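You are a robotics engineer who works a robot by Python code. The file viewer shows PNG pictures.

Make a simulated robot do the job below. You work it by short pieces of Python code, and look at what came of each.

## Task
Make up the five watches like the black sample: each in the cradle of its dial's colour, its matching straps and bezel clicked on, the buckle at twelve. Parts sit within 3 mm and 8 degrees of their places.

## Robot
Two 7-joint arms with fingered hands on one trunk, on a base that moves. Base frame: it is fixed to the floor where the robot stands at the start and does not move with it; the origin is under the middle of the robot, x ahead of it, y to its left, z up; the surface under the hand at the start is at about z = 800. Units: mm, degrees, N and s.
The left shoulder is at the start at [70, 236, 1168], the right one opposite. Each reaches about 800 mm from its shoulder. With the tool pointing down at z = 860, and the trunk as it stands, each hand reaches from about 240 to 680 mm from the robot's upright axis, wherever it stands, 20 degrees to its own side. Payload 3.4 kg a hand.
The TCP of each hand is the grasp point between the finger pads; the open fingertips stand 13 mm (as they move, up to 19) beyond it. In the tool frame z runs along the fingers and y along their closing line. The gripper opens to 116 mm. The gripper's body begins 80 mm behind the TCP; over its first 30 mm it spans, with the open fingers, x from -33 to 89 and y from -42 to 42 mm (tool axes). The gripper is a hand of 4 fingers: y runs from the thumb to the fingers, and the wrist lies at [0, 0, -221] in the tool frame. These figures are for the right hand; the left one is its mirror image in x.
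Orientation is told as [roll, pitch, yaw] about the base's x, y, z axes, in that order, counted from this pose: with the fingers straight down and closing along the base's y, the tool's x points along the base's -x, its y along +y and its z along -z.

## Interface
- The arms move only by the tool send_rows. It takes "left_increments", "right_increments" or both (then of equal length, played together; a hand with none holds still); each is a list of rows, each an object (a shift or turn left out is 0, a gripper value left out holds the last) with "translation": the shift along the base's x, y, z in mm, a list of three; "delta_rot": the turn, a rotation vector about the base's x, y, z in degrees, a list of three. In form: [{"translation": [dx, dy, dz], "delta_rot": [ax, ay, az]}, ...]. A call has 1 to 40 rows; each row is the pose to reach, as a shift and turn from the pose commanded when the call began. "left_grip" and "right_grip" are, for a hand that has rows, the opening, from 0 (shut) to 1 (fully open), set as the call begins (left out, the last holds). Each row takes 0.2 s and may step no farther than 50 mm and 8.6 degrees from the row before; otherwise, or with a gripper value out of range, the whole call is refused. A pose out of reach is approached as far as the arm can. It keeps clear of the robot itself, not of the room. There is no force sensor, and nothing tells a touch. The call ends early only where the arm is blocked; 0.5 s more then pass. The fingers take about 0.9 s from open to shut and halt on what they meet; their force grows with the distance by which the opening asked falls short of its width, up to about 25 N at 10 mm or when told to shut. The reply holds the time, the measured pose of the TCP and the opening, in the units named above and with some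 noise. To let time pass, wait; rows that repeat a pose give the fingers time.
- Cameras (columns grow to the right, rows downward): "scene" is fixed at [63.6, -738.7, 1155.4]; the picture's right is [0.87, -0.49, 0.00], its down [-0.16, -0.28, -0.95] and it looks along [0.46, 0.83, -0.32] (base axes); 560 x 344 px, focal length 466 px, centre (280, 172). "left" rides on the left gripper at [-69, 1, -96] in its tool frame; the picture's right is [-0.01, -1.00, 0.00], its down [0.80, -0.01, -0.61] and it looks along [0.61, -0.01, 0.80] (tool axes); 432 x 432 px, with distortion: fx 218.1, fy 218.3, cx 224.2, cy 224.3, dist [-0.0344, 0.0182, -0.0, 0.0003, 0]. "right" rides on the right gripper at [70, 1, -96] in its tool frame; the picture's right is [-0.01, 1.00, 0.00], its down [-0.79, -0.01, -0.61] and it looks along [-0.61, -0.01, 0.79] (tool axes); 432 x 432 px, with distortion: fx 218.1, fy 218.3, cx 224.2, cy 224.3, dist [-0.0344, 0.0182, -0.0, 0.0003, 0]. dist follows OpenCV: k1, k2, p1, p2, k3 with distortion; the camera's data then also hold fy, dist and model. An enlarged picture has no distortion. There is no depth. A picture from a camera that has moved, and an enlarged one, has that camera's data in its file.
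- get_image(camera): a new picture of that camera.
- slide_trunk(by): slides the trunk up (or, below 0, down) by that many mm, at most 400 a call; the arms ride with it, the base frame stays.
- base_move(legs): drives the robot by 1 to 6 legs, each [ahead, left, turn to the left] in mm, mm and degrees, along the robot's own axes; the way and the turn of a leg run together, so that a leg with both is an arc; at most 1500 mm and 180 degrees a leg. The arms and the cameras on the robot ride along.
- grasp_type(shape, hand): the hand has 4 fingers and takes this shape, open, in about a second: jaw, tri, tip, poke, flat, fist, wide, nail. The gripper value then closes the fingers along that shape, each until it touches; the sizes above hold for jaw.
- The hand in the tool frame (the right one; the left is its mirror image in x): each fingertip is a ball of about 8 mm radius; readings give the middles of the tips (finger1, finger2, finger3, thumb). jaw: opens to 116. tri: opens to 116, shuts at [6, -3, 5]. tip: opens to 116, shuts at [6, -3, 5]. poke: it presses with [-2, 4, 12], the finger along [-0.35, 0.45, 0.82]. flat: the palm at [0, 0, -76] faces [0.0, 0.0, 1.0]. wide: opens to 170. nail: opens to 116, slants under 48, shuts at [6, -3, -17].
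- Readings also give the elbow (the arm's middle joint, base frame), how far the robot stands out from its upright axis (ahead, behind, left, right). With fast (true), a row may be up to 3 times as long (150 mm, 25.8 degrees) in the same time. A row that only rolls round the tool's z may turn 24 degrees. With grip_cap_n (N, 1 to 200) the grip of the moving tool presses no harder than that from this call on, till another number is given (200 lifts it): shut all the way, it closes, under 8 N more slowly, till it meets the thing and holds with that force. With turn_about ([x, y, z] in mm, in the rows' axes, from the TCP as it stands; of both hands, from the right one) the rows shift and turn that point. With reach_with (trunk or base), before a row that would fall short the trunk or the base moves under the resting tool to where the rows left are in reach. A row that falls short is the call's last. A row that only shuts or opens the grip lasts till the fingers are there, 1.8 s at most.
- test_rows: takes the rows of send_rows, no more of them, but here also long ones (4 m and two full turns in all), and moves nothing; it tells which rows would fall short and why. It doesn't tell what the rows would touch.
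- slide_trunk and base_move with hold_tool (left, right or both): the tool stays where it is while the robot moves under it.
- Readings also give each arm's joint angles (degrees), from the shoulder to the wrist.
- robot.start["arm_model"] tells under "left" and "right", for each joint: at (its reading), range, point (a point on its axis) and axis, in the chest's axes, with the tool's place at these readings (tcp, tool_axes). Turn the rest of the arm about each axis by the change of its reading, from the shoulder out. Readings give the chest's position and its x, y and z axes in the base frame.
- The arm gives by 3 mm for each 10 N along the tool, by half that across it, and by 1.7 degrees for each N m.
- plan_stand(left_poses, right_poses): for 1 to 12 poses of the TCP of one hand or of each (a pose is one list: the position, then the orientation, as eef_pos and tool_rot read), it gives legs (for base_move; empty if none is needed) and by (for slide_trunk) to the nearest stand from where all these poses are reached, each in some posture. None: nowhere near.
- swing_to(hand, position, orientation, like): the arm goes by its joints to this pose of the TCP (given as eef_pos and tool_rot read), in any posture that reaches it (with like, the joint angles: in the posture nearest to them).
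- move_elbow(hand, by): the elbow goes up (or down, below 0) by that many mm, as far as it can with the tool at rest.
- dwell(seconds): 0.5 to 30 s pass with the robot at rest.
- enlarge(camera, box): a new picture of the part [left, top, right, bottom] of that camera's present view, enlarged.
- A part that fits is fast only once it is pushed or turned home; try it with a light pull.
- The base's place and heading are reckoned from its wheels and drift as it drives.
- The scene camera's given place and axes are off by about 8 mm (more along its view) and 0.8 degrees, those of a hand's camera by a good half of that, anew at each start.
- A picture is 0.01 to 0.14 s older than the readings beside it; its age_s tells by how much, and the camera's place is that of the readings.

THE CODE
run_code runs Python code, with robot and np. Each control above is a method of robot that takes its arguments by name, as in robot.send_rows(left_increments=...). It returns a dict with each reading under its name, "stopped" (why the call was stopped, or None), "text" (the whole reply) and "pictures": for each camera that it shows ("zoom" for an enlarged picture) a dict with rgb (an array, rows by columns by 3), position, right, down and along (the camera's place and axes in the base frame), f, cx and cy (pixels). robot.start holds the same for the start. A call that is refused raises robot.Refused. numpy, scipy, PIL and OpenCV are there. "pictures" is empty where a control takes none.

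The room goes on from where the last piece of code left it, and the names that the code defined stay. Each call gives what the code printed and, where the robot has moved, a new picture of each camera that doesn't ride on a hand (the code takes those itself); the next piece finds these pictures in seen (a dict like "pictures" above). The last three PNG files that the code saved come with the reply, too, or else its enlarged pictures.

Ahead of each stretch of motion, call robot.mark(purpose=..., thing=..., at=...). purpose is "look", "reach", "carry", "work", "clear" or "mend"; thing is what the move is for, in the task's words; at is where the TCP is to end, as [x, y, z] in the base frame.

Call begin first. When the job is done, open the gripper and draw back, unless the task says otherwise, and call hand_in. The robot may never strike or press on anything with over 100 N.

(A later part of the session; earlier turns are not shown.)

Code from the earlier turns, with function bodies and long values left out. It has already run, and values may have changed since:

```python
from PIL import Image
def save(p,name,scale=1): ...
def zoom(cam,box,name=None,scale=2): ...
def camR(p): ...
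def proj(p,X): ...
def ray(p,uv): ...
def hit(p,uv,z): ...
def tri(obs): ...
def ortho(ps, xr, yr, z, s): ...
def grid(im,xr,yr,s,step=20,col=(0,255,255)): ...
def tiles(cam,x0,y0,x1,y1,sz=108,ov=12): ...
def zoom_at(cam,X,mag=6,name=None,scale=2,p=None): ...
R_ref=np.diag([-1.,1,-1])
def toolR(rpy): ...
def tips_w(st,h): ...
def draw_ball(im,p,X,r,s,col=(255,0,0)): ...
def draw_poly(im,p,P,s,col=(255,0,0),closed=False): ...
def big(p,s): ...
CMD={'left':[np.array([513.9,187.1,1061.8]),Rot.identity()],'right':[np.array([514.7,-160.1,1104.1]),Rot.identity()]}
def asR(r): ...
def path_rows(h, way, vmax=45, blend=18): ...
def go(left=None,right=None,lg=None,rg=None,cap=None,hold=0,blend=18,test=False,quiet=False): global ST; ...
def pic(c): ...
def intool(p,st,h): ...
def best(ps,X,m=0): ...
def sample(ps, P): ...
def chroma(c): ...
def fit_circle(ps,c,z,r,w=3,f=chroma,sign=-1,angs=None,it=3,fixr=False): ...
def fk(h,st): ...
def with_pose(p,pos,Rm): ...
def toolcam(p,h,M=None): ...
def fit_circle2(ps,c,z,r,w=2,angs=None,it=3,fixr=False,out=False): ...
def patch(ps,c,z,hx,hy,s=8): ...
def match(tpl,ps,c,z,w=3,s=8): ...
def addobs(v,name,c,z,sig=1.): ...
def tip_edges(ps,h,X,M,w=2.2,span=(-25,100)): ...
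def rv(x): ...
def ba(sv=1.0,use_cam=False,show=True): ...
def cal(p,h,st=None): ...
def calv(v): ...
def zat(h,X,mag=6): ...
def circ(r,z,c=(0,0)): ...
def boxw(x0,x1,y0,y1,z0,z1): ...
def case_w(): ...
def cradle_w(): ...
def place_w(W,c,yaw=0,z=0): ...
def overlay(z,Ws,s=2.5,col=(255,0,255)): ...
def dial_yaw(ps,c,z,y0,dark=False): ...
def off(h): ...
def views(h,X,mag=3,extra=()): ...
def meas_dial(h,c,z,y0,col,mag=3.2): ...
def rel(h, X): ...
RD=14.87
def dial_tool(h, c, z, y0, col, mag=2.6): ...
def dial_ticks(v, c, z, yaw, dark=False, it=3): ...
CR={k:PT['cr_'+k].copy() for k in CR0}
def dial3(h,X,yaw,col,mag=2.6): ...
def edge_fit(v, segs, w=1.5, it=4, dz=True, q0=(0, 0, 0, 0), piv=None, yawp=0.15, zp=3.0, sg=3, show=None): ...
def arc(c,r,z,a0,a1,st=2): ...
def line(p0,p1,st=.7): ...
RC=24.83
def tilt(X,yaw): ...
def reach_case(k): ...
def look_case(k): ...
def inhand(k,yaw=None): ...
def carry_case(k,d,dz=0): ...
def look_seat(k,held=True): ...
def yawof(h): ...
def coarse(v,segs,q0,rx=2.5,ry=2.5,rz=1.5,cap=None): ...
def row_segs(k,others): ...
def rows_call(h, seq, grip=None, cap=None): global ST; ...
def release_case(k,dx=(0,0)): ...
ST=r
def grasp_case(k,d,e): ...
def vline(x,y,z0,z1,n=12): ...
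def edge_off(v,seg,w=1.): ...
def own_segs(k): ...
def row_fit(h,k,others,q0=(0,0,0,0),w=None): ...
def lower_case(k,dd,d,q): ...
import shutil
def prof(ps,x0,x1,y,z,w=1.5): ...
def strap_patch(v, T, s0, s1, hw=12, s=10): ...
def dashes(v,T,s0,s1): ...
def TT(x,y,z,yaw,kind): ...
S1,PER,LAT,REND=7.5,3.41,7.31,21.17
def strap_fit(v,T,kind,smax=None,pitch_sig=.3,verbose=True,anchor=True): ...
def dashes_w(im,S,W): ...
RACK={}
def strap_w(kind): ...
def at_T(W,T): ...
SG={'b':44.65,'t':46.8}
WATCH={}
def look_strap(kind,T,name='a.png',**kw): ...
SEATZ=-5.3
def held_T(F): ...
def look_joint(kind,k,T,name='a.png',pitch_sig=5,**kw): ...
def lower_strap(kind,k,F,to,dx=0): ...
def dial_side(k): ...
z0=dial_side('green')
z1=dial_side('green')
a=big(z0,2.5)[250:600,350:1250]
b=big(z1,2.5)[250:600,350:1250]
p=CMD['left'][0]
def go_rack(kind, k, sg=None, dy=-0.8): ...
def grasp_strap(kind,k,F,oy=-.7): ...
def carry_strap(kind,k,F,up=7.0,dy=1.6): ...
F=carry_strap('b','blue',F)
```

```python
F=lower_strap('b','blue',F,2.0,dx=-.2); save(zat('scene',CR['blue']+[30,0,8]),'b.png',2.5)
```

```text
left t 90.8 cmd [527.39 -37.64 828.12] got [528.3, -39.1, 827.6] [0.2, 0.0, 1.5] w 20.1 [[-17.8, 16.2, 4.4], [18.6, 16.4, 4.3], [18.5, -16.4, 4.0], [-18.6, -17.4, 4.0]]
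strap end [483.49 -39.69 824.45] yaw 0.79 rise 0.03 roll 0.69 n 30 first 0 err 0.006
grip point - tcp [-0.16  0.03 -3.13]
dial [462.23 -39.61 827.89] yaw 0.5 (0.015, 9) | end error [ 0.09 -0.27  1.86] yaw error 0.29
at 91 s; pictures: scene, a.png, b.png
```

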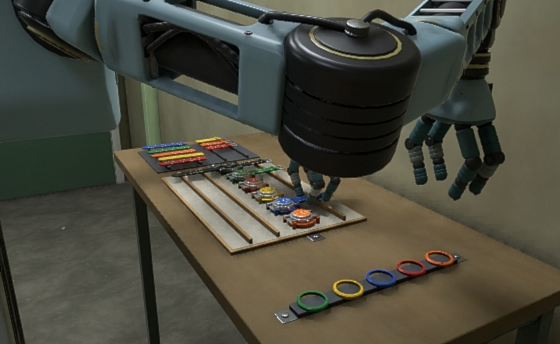

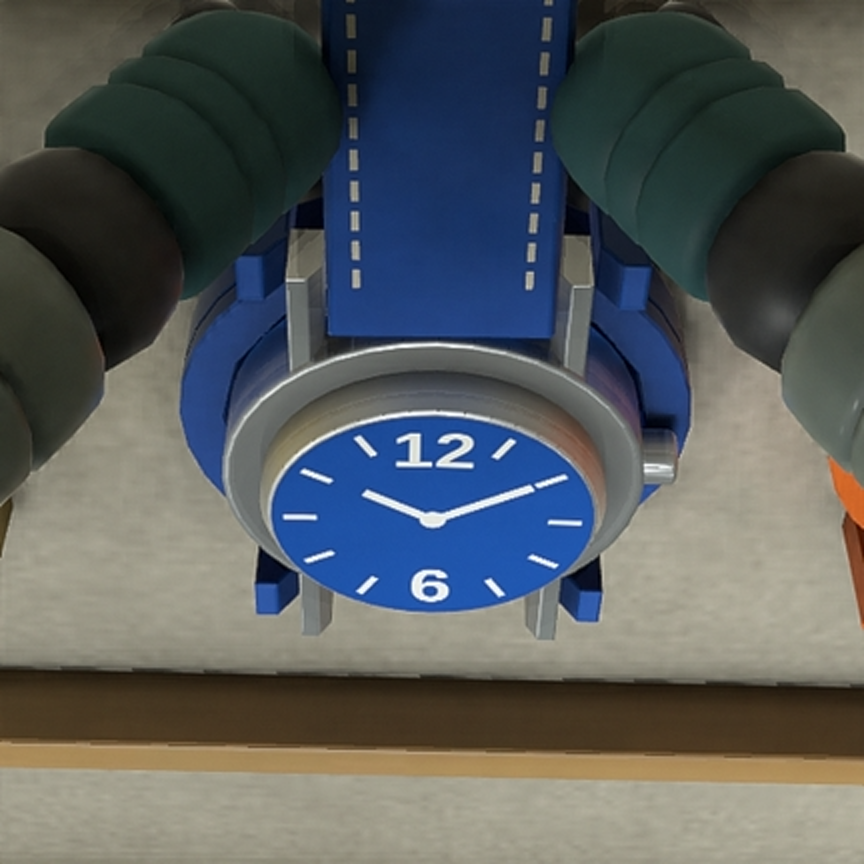

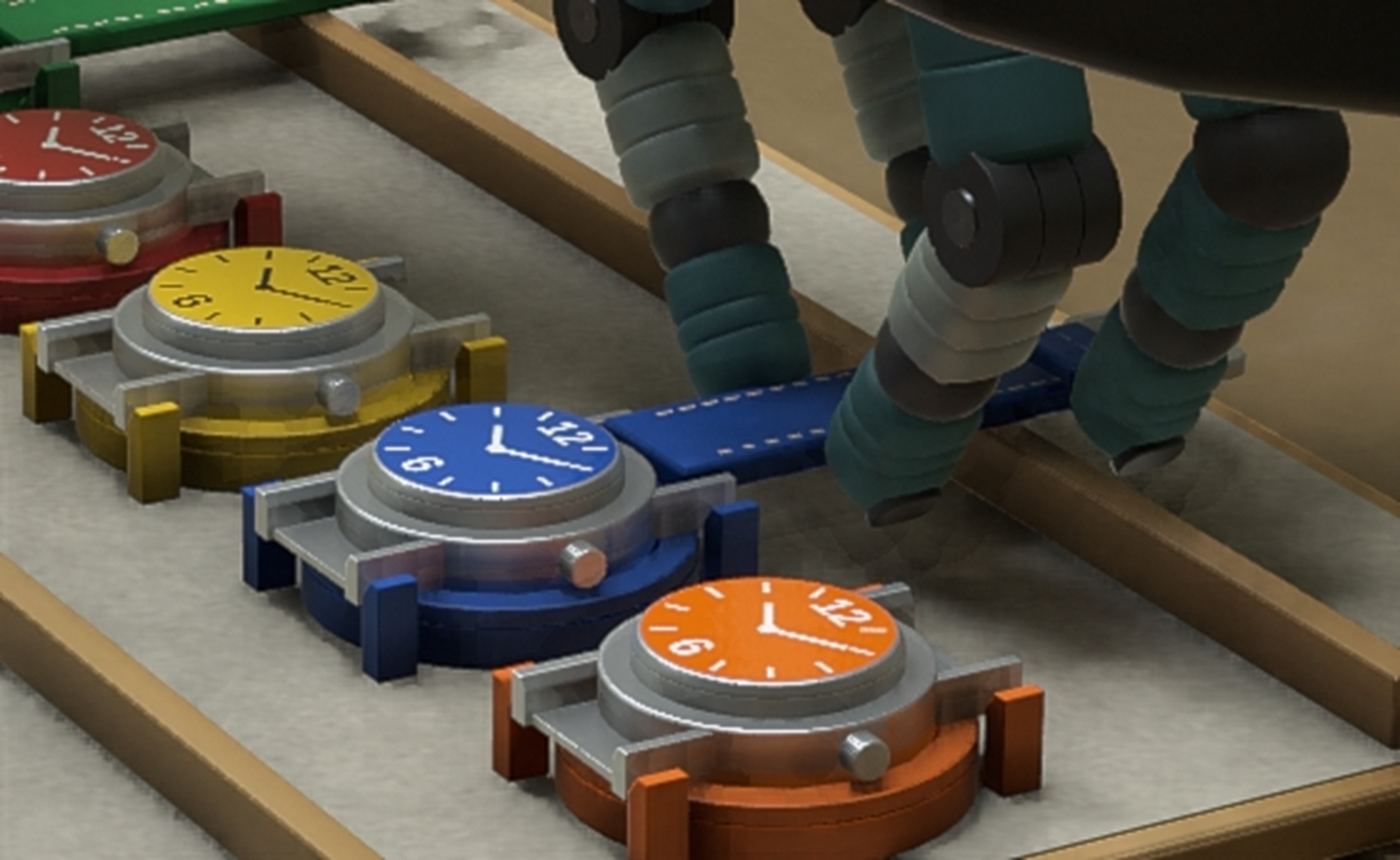

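```python
def push_strap(kind,k,F,over=1.9,corr=0):
    p=CMD['left'][0]; dz=-F['e'][2]-over; c=-corr*np.array([F['e'][0]+(.3 if kind=='b' else 0),F['e'][1],0])
    robot.mark(purpose='work',thing=k+(' buckle strap' if kind=='b' else ' pointed strap'),at=(np.array(ST['left_eef_pos'])-[0,0,F['e'][2]]).tolist())
    rows_call('left',[(p+c+[0,0,dz*.5],None),(p+c+[0,0,dz],None)])
    return look_joint(kind,k,held_T(F))
F=push_strap('b','blue',F); save(zat('scene',CR['blue']+[30,0,8]),'b.png',2.5)
```

```text
left t 91.4 cmd [527.39 -37.64 824.36] got [528.0, -38.4, 826.1] [0.1, -0.1, 1.5] w 20.1 [[-17.8, 16.2, 4.4], [18.6, 16.4, 4.3], [18.5, -16.4, 4.0], [-18.6, -17.4, 4.0]]
strap end [483.16 -38.93 823.55] yaw 0.73 rise -0.04 roll 0.11 n 30 first 0 err 0.006
grip point - tcp [-0.19  0.04 -2.58]
dial [463.05 -38.65 828.92] yaw -0.11 (0.019, 9) | end error [-1.05 -0.24 -0.07] yaw error 0.84
at 91 s; pictures: scene, a.png, b.png
```

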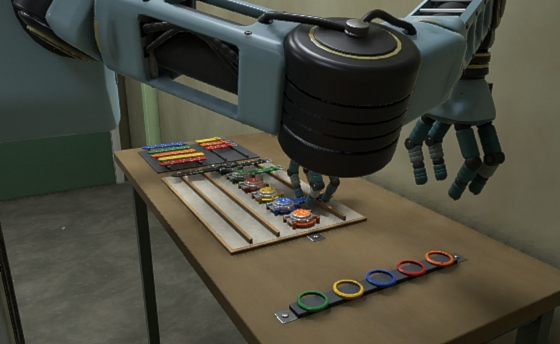

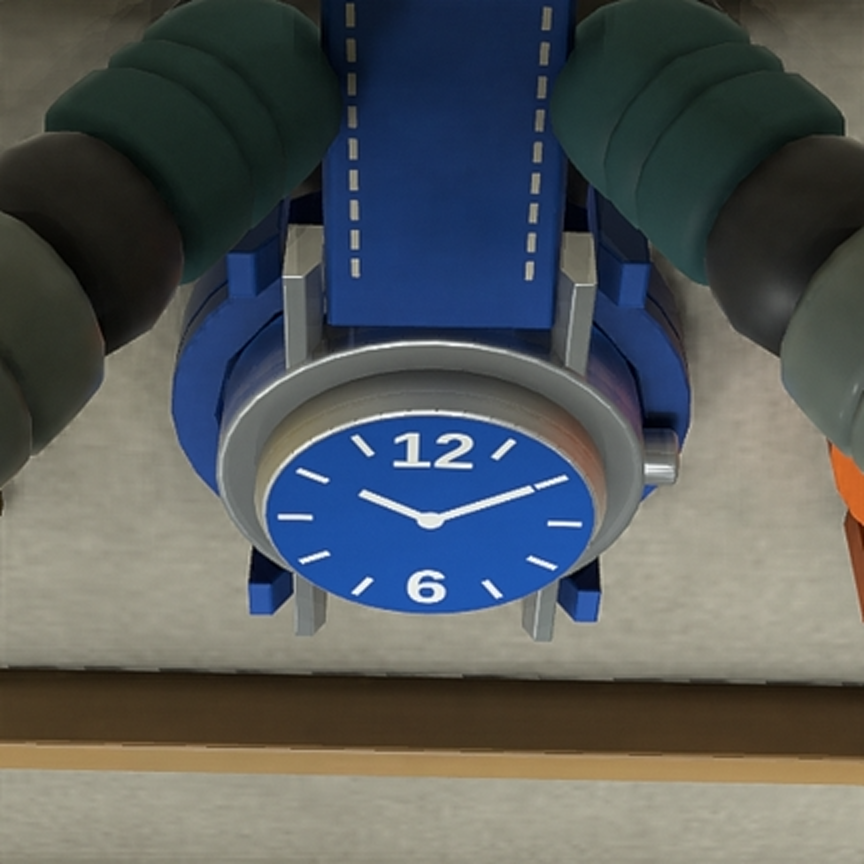

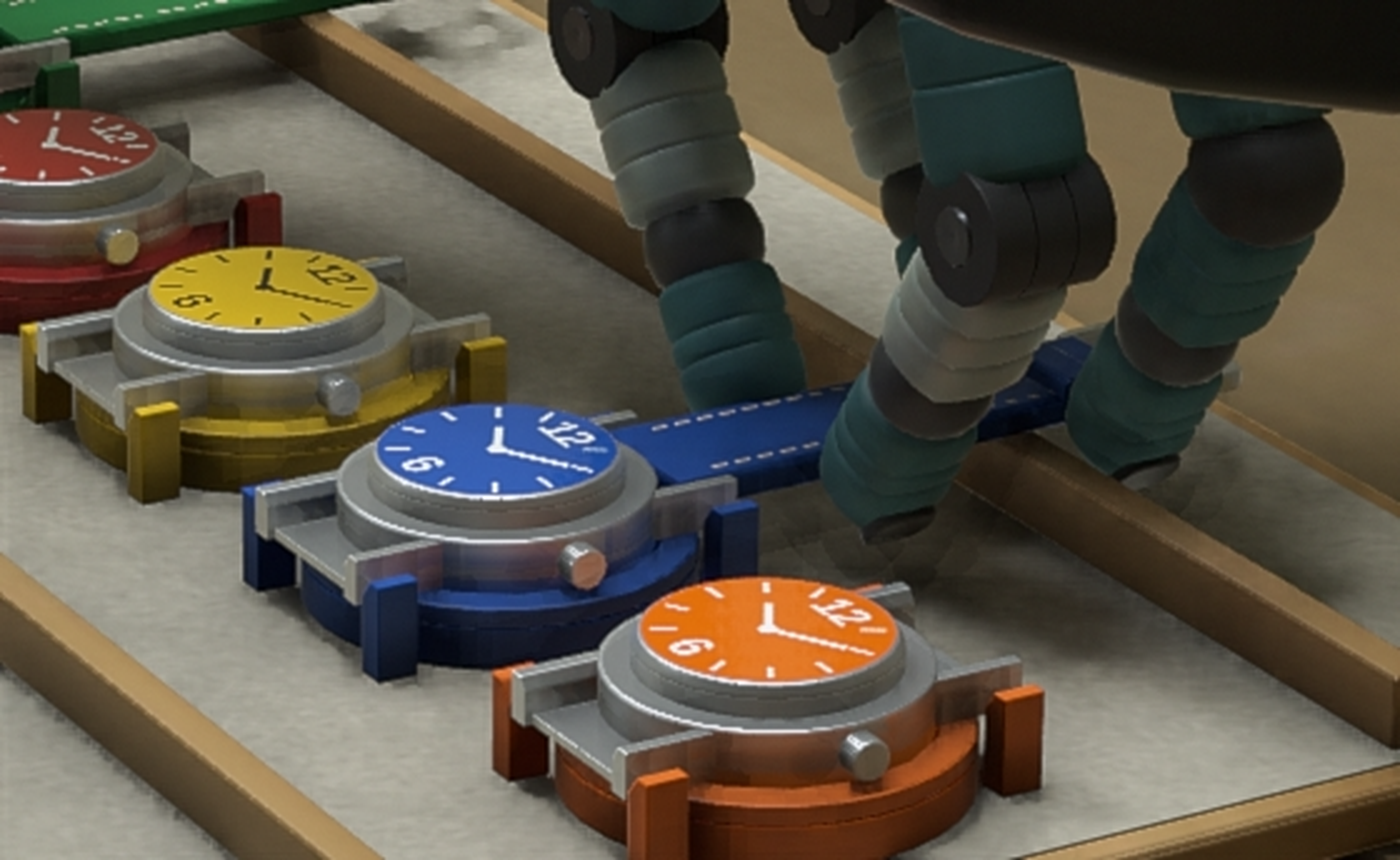

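```python
def pull_test(kind,k,F,up=6):
    z0=dial_side(k); p=CMD['left'][0]
    rows_call('left',[(p+[0,0,up*.5],None),(p+[0,0,up],None)])
    F2=look_joint(kind,k,held_T(F)); z1=dial_side(k)
    x0=350 if kind=='b' else 150
    Image.fromarray(np.vstack([big(z,2.5)[230:600,x0:x0+900] for z in(z0,z1)])).save('b.png'); return F2
F2=pull_test('b','blue',F)
```

```text
left t 92.4 cmd [527.39 -37.64 830.36] got [527.8, -38.8, 829.2] [0.1, -0.1, 1.5] w 20.1 [[-17.8, 16.2, 4.4], [19.1, 16.1, 2.4], [18.5, -16.4, 4.0], [-18.6, -17.4, 4.0]]
strap end [483.35 -39.38 824.66] yaw 0.77 rise 1.60 roll 0.72 n 30 first 0 err 0.007
grip point - tcp [ 0.17  0.02 -3.29]
dial [462.07 -39.4  828.95] yaw 0.12 (0.035, 9) | end error [ 0.1  -0.02  1.01] yaw error 0.65
at 92 s; pictures: scene, a.png, b.png
```

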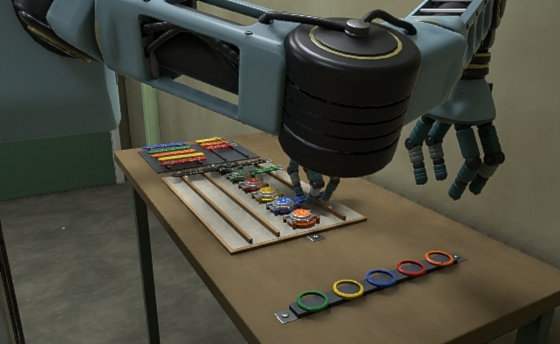

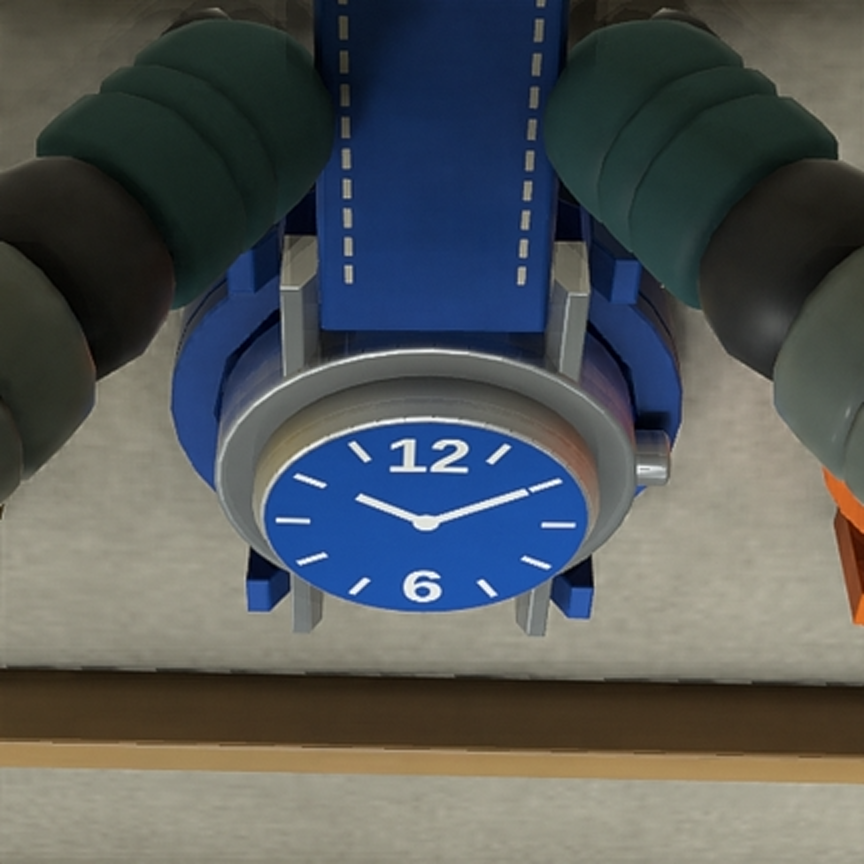

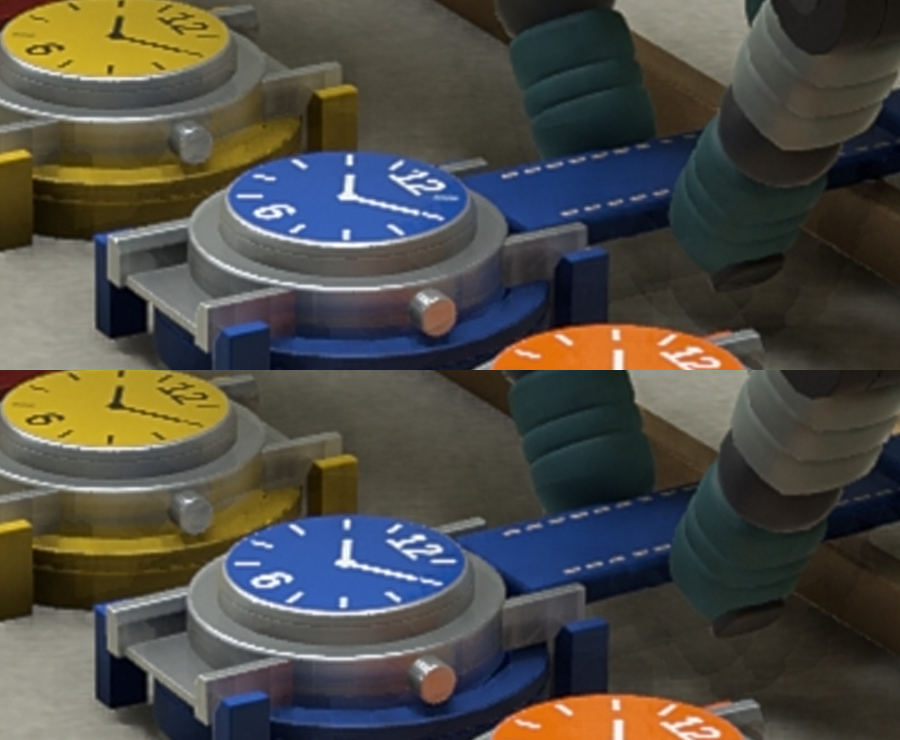

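```python
def set_back(up=6,rest=1.0):
    p=CMD['left'][0]; rows_call('left',[(p+[0,0,-(up-rest)*.55],None),(p+[0,0,-(up-rest)],None)])
set_back()
F=go_rack('b','red',dy=-1.4); shutil.copy('a.png','c.png')
F=grasp_strap('b','red',F,oy=-.3)
F=carry_strap('b','red',F); save(zat('scene',CR['yellow']+[30,0,8],5),'b.png',2.5)
```

```text
left t 93.1 cmd [527.39 -37.64 825.36] got [527.4, -39.3, 826.0] [0.1, -0.1, 1.5] w 20.5 [[-17.8, 16.2, 4.4], [19.1, 16.0, 4.6], [18.5, -16.4, 4.0], [-18.6, -17.4, 4.0]]
left t 95.0 cmd [527.39 -37.64 839.36] got [525.4, -39.4, 839.7] [0.1, 0.0, 1.5] w 24.5 [[-19.4, 20.2, 5.2], [19.3, 19.8, 3.5], [18.7, -19.5, 5.5], [-19.8, -19.3, 4.8]]
left t 98.8 cmd [522.49 406.04 833.5 ] got [522.8, 405.0, 831.3] [0.0, 0.0, 0.0] w 24.5 [[-19.4, 20.2, 5.2], [19.3, 19.8, 3.5], [18.7, -19.5, 5.5], [-19.8, -19.3, 4.8]]
strap end [478.57 406.45 815.86] yaw 1.14 rise -0.05 roll 0.17 n 30 first 0 err 0.010
grip point - tcp [  0.41   2.34 -15.47]
left t 100.2 cmd [522.9  408.08 820.33] got [522.7, 407.4, 819.2] [0.0, 0.2, 0.9] w 24.5 [[-19.4, 20.2, 5.2], [19.3, 19.8, 3.5], [18.7, -19.5, 5.5], [-19.8, -19.3, 4.8]]
strap end [478.04 406.94 816.27] yaw 1.10 rise 0.10 roll -0.02 n 30 first 0 err 0.008
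grip point - tcp [-0.02  0.4  -2.86]
left t 101.2 cmd [522.9  408.28 820.33] got [522.7, 407.4, 819.1] [0.0, 0.2, 0.9] w 19.4 [[-19.4, 15.8, 4.0], [18.6, 15.9, 4.3], [18.9, -16.5, 4.0], [-18.7, -17.1, 4.2]]
strap end [478.03 407.23 817.34] yaw 0.21 rise 0.19 roll -0.35 n 30 first 0 err 0.009
grip point - tcp [-0.02 -0.01 -1.61]
12 every row is in reach
left fingertips at the last pose, as now bent (base frame): [[547.0, 105.0, 827.0], [509.0, 105.0, 827.0], [510.0, 73.0, 827.0], [548.0, 72.0, 827.0]]
left t 104.8 cmd [528.63  90.13 831.56] got [526.9, 89.7, 830.5] [0.1, 0.1, 0.1] w 18.8 [[-19.4, 15.8, 4.0], [18.6, 15.9, 4.3], [19.0, -15.5, 3.9], [-18.7, -17.1, 4.2]]
strap end [482.36  90.83 828.05] yaw -1.16 rise 0.80 roll -0.16 n 30 first 0 err 0.007
grip point - tcp [ 0.1   0.22 -1.82]
dial [462.34  88.88 827.93] yaw -0.58 (0.025, 9) | end error [-1.17  2.15  5.42] yaw error -0.58
at 105 s; pictures: scene, c.png, a.png, b.png
```

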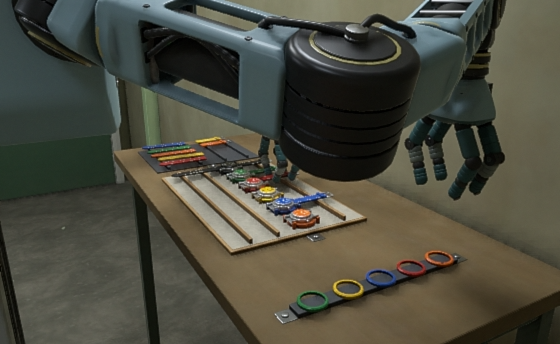

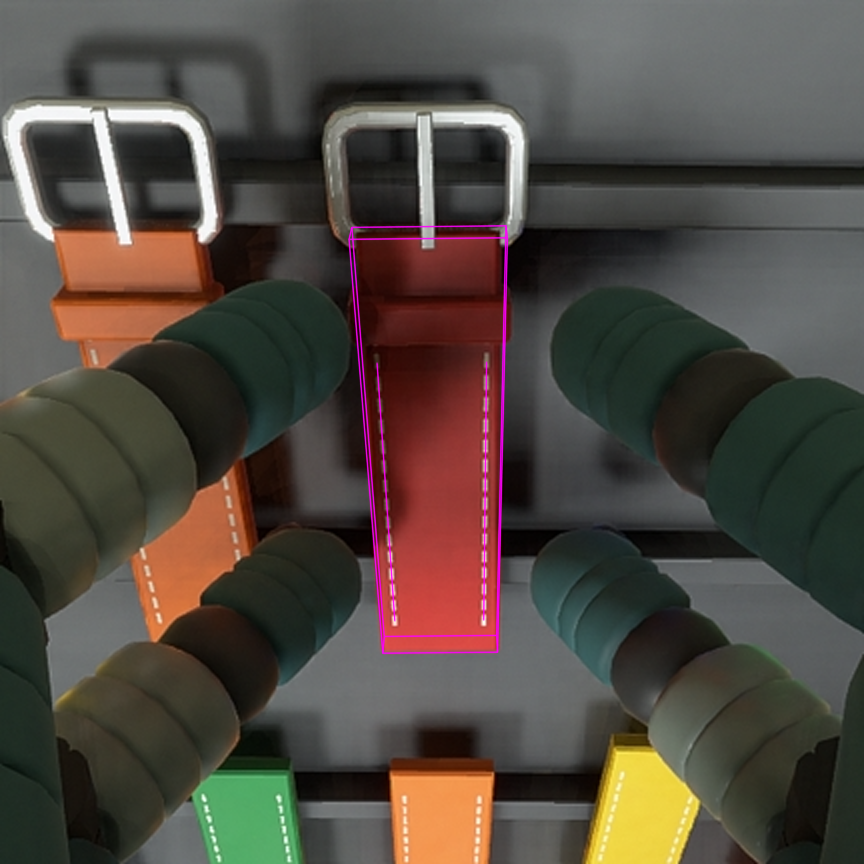

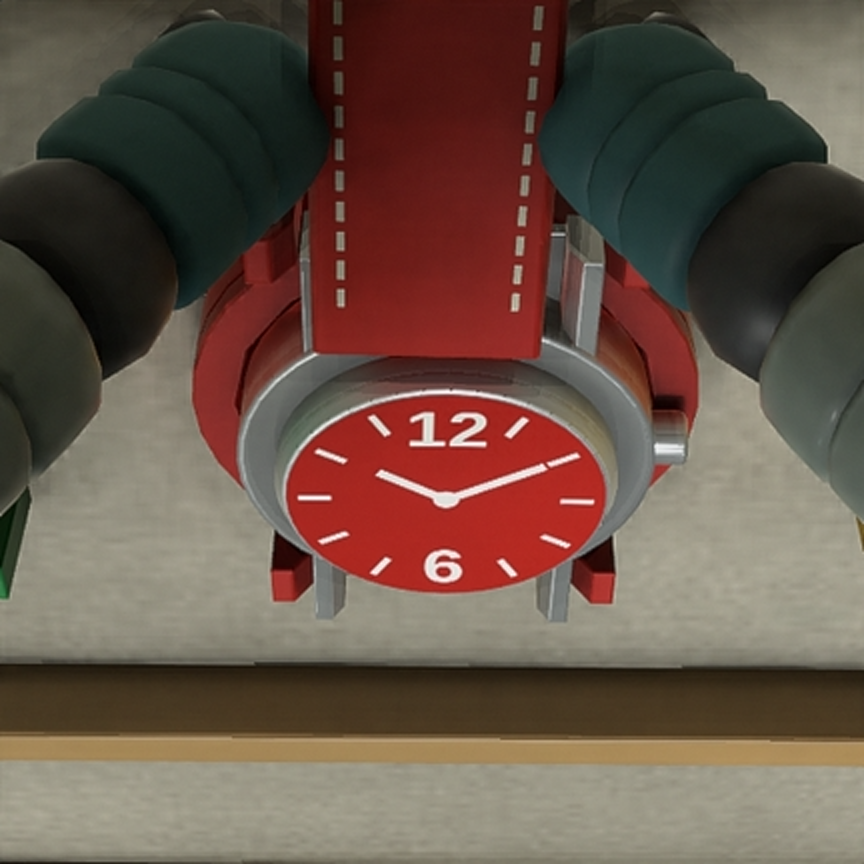

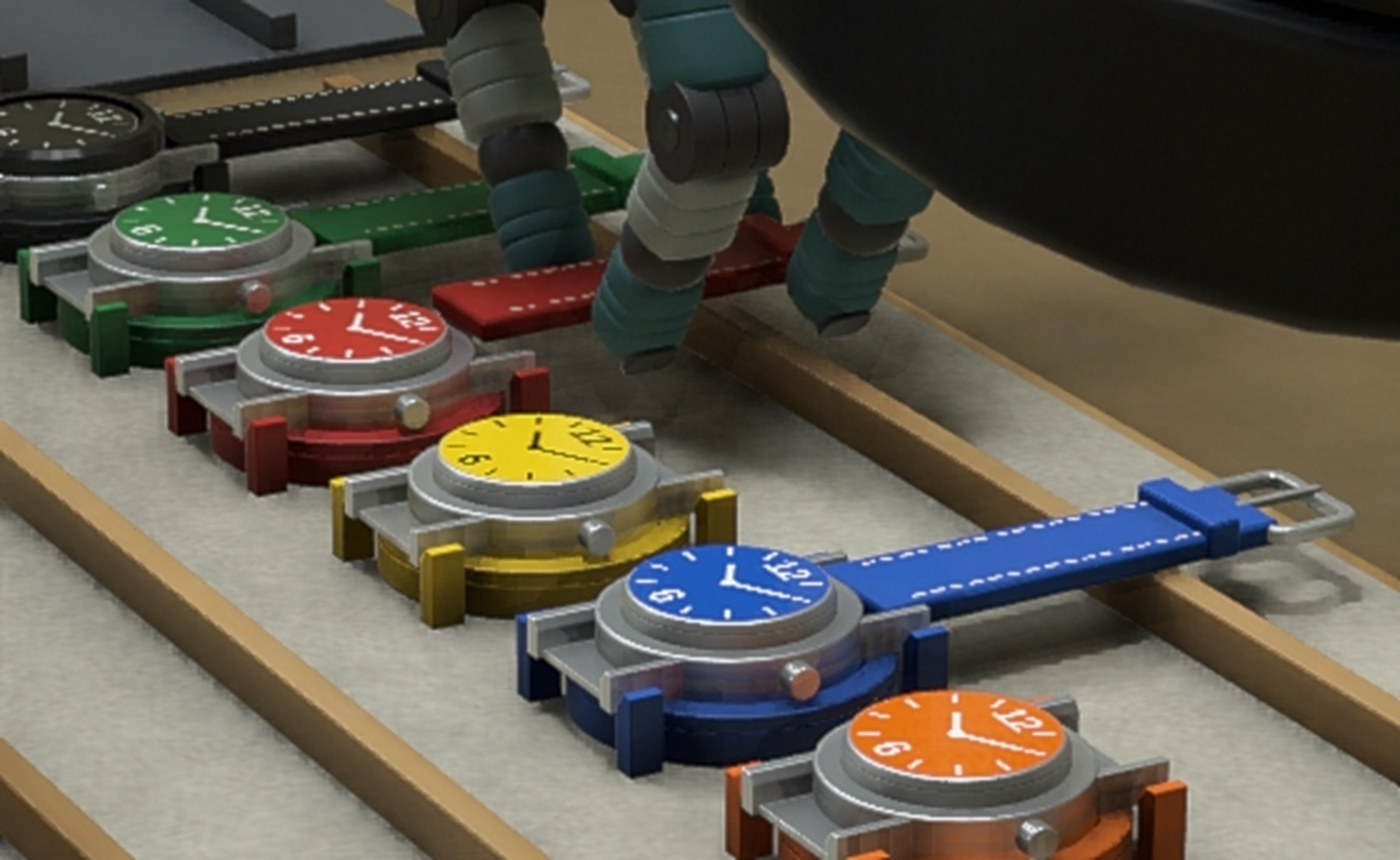

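```python
def insert_strap(kind,k,F,dx=None):
    sg=1 if kind=='b' else -1; dx=(-.1 if kind=='b' else 0) if dx is None else dx
    if np.hypot(F['e'][0]-dx,F['e'][1])>1.8:
        # a large correction is made above the lugs and measured again
        F=lower_strap2(kind,k,F,max(min(F['e'][2],6.0),5.6),dx)
    F=lower_strap(kind,k,F,2.0,dx=dx)
    assert F['e'][2]<3.6 and abs(F['e'][1])<.9 and abs(F['e'][0])<1.5 and F['dial'][0][2]<830.5,'not in the slot'
    F=push_strap(kind,k,F,corr=.6)
    assert abs(F['e'][2])<.7,'not down'
    return F
def lower_strap2(kind,k,F,to,dx=0):
    p=CMD['left'][0]; e=F['e']; c=-(rv([0,0,F['dial'][1]])@np.array([e[0]-dx,e[1],0])); dz=to-e[2]; yw=yawof('left')-F['dyaw']
    arm=F['end']-ST['left_eef_pos']; c-=rv([0,0,-F['dyaw']])@arm-arm; c[2]=dz
    rows_call('left',[(p+c,yw)])
    return look_joint(kind,k,held_T(F))
F=insert_strap('b','red',F)
F2=pull_test('b','red',F)
```

```text
left t 105.5 cmd [529.69  88.41 831.74] got [529.0, 88.4, 830.1] [0.1, 0.2, 0.5] w 18.6 [[-19.4, 15.8, 4.0], [18.6, 15.9, 4.3], [19.0, -15.5, 3.9], [-18.7, -17.1, 4.2]]
strap end [484.42  89.13 827.66] yaw -0.66 rise 0.78 roll 0.05 n 30 first 0 err 0.007
grip point - tcp [ 0.06  0.21 -1.83]
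dial [462.78  88.36 827.76] yaw -0.51 (0.013, 9) | end error [0.46 0.96 5.2 ] yaw error -0.15
left t 106.4 cmd [529.12  87.57 828.54] got [528.9, 87.1, 828.3] [0.2, 0.1, 1.2] w 18.5 [[-19.4, 15.8, 4.0], [18.6, 15.9, 4.3], [19.7, -15.4, 4.6], [-18.7, -17.1, 4.2]]
strap end [484.34  87.35 826.27] yaw -0.33 rise 0.24 roll 0.62 n 30 first 0 err 0.007
grip point - tcp [ 0.09 -0.01 -1.84]
dial [463.65  88.44 828.01] yaw -0.77 (0.016, 9) | end error [-0.46 -0.82  3.56] yaw error 0.44
left t 107.1 cmd [529.22  88.06 823.08] got [528.9, 87.4, 824.6] [0.0, 0.1, 1.2] w 18.5 [[-19.4, 15.8, 4.0], [18.6, 15.9, 4.3], [19.7, -15.4, 4.6], [-18.7, -17.1, 4.2]]
strap end [484.22  87.73 823.49] yaw -0.49 rise -0.08 roll 0.14 n 30 first 0 err 0.008
grip point - tcp [-0.03 -0.05 -1.17]
dial [462.84  88.11 828.85] yaw -0.51 (0.025, 9) | end error [ 0.22 -0.19 -0.06] yaw error 0.02
left t 107.9 cmd [529.22  88.06 829.08] got [529.2, 89.5, 827.4] [0.2, 0.1, 1.1] w 18.5 [[-19.4, 15.8, 4.0], [18.6, 15.9, 4.3], [18.9, -16.3, 4.8], [-18.7, -17.1, 4.2]]
strap end [484.58  89.55 824.57] yaw -0.20 rise 1.20 roll 0.91 n 30 first 0 err 0.007
grip point - tcp [ 0.02 -0.11 -1.9 ]
dial [463.24  89.55 828.93] yaw 0.12 (0.052, 9) | end error [ 0.17 -0.05  0.94] yaw error -0.32
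at 108 s; pictures: scene, a.png, b.png
```

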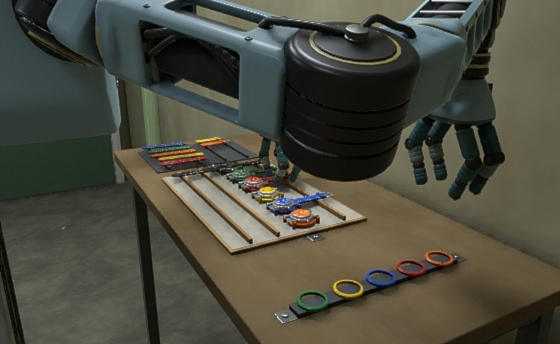

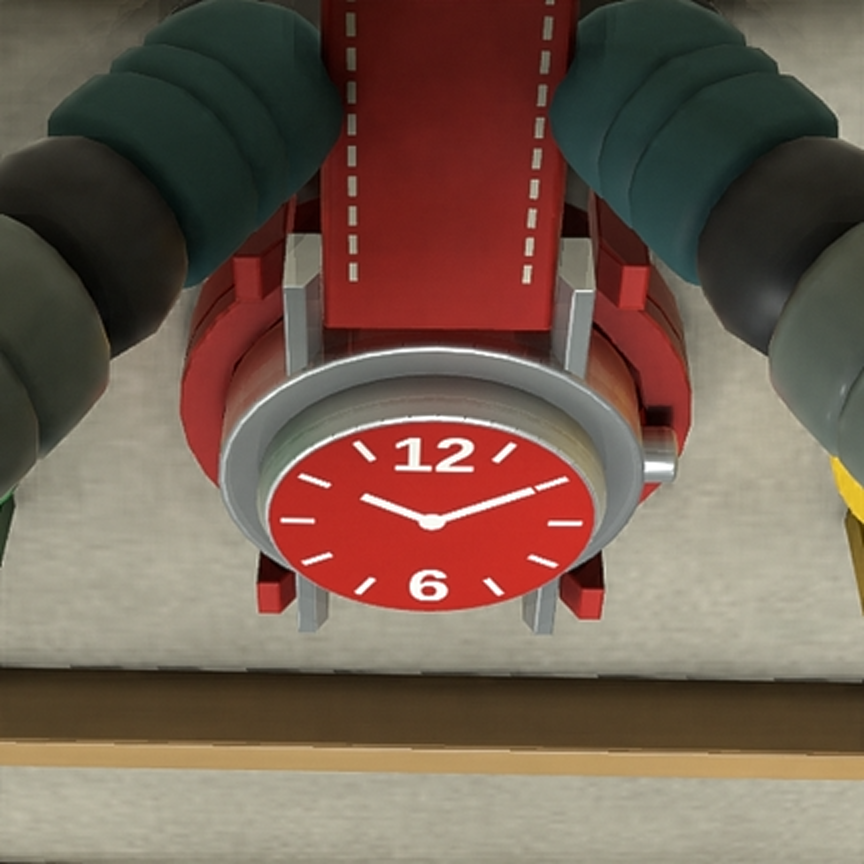

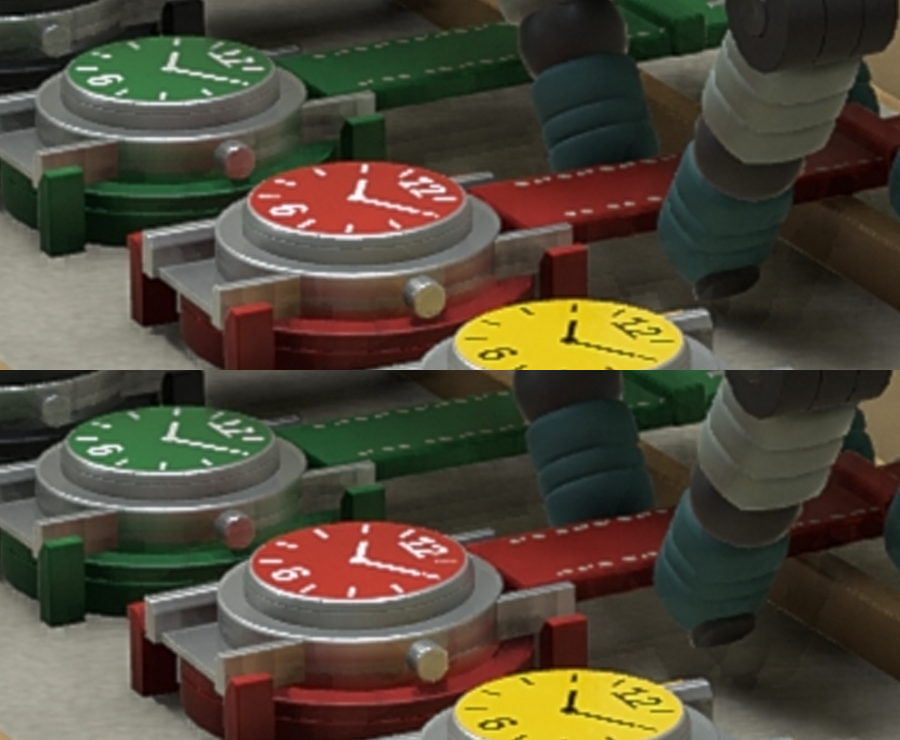

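```python
def do_strap(kind,k,sg=None,dyr=-.8,oy=-.4,dyt=1.2):
    F=go_rack(kind,k,sg,dy=dyr); shutil.copy('a.png','c.png')
    F=grasp_strap(kind,k,F,oy=oy)
    F=carry_strap(kind,k,F,up=7.8,dy=dyt); return F
set_back(); F3=look_joint('b','red',held_T(F))
assert abs(F3['e'][2])<.6 and F3['dial'][0][2]<830
F=do_strap('b','orange')
F=insert_strap('b','orange',F)
F2=pull_test('b','orange',F)
```

```text
left t 108.6 cmd [529.22  88.06 824.08] got [528.7, 87.3, 824.7] [0.2, 0.1, 1.1] w 18.5 [[-19.4, 15.8, 4.0], [18.6, 15.9, 4.3], [19.2, -15.7, 5.4], [-18.7, -17.1, 4.2]]
strap end [484.03  87.63 823.05] yaw -0.50 rise -0.13 roll 0.22 n 30 first 0 err 0.006
grip point - tcp [-0.02 -0.06 -1.74]
dial [463.61  87.81 828.62] yaw -0.52 (0.024, 9) | end error [-0.75  0.01 -0.26] yaw error 0.02
left t 110.2 cmd [529.22  88.06 838.08] got [528.4, 87.2, 837.4] [0.2, 0.1, 1.1] w 23.4 [[-18.8, 19.6, 4.0], [19.2, 19.5, 3.7], [18.8, -19.4, 5.0], [-19.3, -19.4, 3.8]]
left t 113.8 cmd [522.45 445.74 833.5 ] got [521.7, 445.0, 832.2] [-0.1, 0.1, 0.1] w 23.8 [[-19.1, 20.1, 5.5], [19.2, 19.5, 3.7], [18.8, -19.4, 5.0], [-19.3, -19.4, 3.8]]
strap end [478.2  445.66 816.26] yaw 3.40 rise 0.00 roll 0.15 n 30 first 0 err 0.008
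grip point - tcp [  1.07   3.31 -15.93]
left t 115.1 cmd [523.52 448.65 819.87] got [523.0, 448.7, 818.3] [-0.2, 0.0, 3.1] w 24.7 [[-19.1, 20.1, 4.1], [19.2, 19.5, 3.7], [18.8, -19.4, 5.0], [-18.4, -20.1, 3.8]]
strap end [477.87 447.12 815.83] yaw 3.35 rise 0.15 roll 0.09 n 30 first 0 err 0.008
grip point - tcp [-0.56  1.03 -2.35]
left t 115.9 cmd [523.52 449.16 819.87] got [523.2, 448.5, 818.2] [-0.2, 0.0, 3.1] w 19.3 [[-19.0, 16.8, 3.8], [19.8, 16.7, 4.2], [18.4, -15.5, 4.4], [-17.6, -17.3, 3.8]]
strap end [477.8  446.54 816.56] yaw 2.45 rise -0.09 roll 0.47 n 30 first 0 err 0.007
grip point - tcp [-0.79 -0.05 -1.71]
17 every row is in reach
left fingertips at the last pose, as now bent (base frame): [[548.0, -85.0, 827.0], [510.0, -87.0, 827.0], [511.0, -119.0, 827.0], [548.0, -119.0, 827.0]]
left t 120.7 cmd [ 529.57 -101.77  832.13] got [529.7, -103.5, 833.0] [-0.1, 0.1, 0.8] w 18.5 [[-19.0, 16.8, 3.8], [19.8, 16.7, 4.2], [18.4, -15.5, 4.4], [-17.6, -17.3, 3.8]]
strap end [ 484.55 -103.96  831.26] yaw 0.80 rise -0.31 roll -0.21 n 30 first 0 err 0.006
grip point - tcp [-0.5   0.17 -1.98]
dial [ 462.87 -103.47  830.16] yaw -0.1 (0.023, 9) | end error [ 0.51 -0.44  6.41] yaw error 0.90
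left t 121.9 cmd [ 528.97 -102.04  827.72] got [529.9, -102.9, 828.0] [0.0, 0.2, -0.1] w 18.5 [[-19.0, 16.8, 3.8], [19.8, 16.7, 4.2], [18.4, -15.5, 4.4], [-17.6, -17.3, 3.8]]
strap end [ 484.73 -102.7   826.36] yaw -0.12 rise -0.40 roll 0.11 n 30 first 0 err 0.007
grip point - tcp [-0.52  0.1  -1.95]
dial [ 463.9  -103.18  828.8 ] yaw 0.37 (0.013, 9) | end error [-0.34  0.34  2.86] yaw error -0.49
left t 122.8 cmd [ 528.99 -102.24  822.96] got [529.4, -104.0, 823.6] [-0.1, 0.1, -0.2] w 18.8 [[-19.0, 16.8, 3.8], [19.8, 16.7, 4.2], [18.4, -15.5, 4.4], [-17.6, -17.3, 3.8]]
strap end [ 484.08 -104.25  822.66] yaw 0.32 rise -0.22 roll 0.02 n 30 first 0 err 0.006
grip point - tcp [-0.67 -0.   -1.11]
dial [ 463.64 -104.6   828.22] yaw 0.76 (0.034, 9) | end error [-0.73  0.08 -0.27] yaw error -0.44
left t 123.8 cmd [ 528.99 -102.24  828.96] got [527.9, -101.5, 828.4] [-0.1, 0.1, -0.1] w 19.3 [[-19.7, 16.8, 3.5], [19.8, 16.7, 4.2], [18.4, -15.5, 4.4], [-17.6, -17.3, 3.8]]
strap end [ 482.6  -101.26  826.16] yaw -0.73 rise 0.52 roll 0.84 n 30 first 0 err 0.008
grip point - tcp [-0.65 -0.34 -1.84]
dial [ 464.73 -103.07  831.91] yaw -9.36 (0.239, 7) | end error [-3.83  4.69 -0.45] yaw error 8.63
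at 124 s; pictures: scene, c.png, a.png, b.png
```

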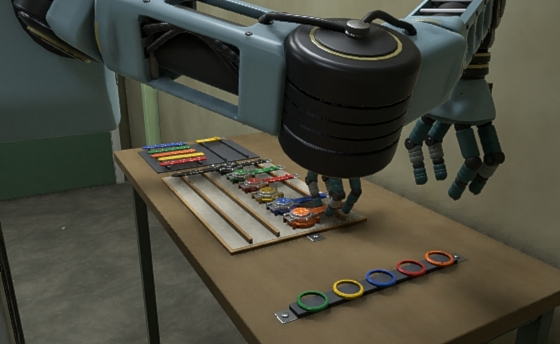

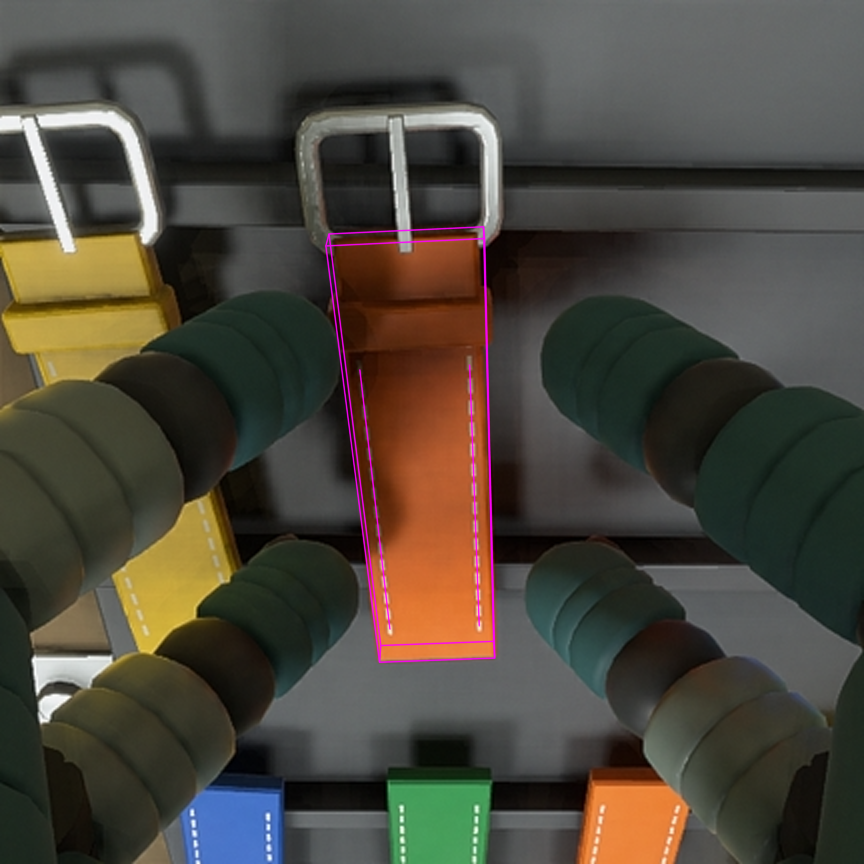

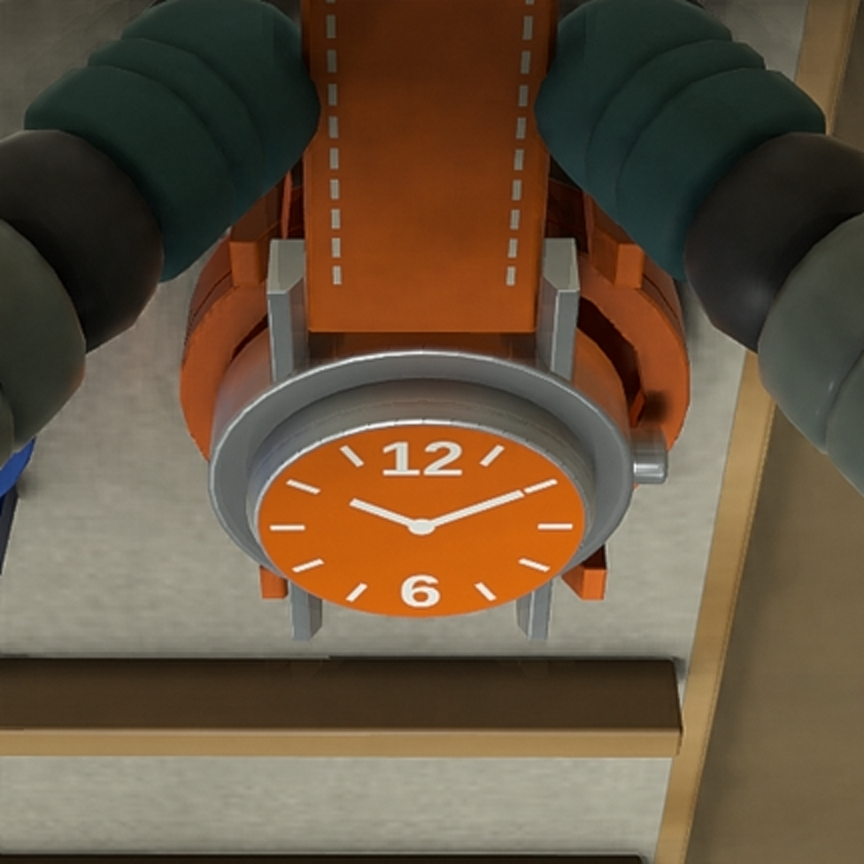

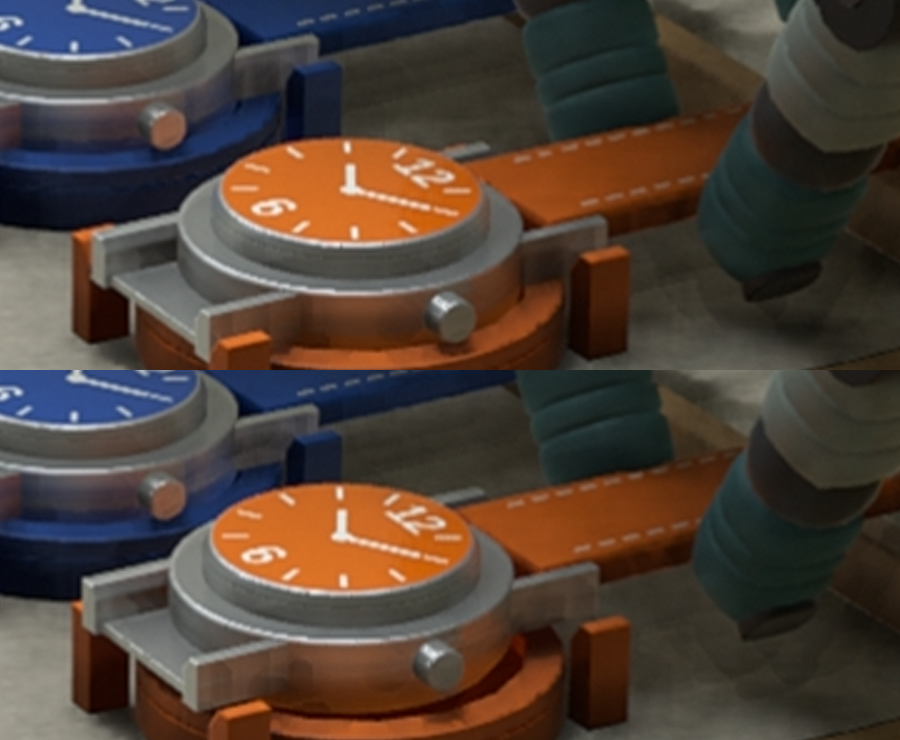

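```python
def cradle_left(k,q0=(0.5,0,.8,0)):
    v=views('left',CR[k],3.0); c=CR[k]
    segs=[arc(c,RC,816.75,60,115,1),arc(c,RC,816.75,245,300,1)]
    for sy in(1,-1): segs+=[vline(c[0]+26.95,c[1]+sy*17.73,812,820,20),vline(c[0]-21.8,c[1]+sy*17.73,816,820,15),line([c[0]-26.95,c[1]+sy*17.5,821],[c[0]-26.95,c[1]+sy*15.7,821],.15)]
    q=edge_fit(v,segs,piv=c,q0=coarse(v,segs,q0),w=.5,yawp=.02); return q,v
d=dial3('left',F2['end']+[-21,.2,5],-.7,'orange',3.5); print(d[0],d[1],d[4:])
q,v=cradle_left('orange'); print(q,'dial - cradle',d[0]-CR['orange']-q[0][:3])
W=[circ(RC,816.75)]
for sx in(1,-1):
    for sy in(1,-1): W+=boxw(sx*21.8,sx*26.95,sy*13.46,sy*17.73,809,821)
Image.fromarray(overlay(v[0],place_w(W,CR['orange']+q[0][:3],0,q[0][2]),2.5)).save('a.png')
v=[zat('scene',CR['orange']+[0,0,10])]
for z in(830,831,832):
    c=fit_circle(v,CR['orange'],z,RD,w=4,it=4)[0]; print(z,c-CR['orange'][:2])
```

```text
[ 460.18 -101.27  830.12] 0.7 (0.047, 9)
(array([0.15, 0.61, 1.08, 0.  ]), 0.111, 185, 202) dial - cradle [-2.64  1.26 12.3 ]
830 [-0.02  1.81]
831 [-1.13 -0.09]
832 [-2.35 -2.05]
at 124 s; pictures: a.png
```

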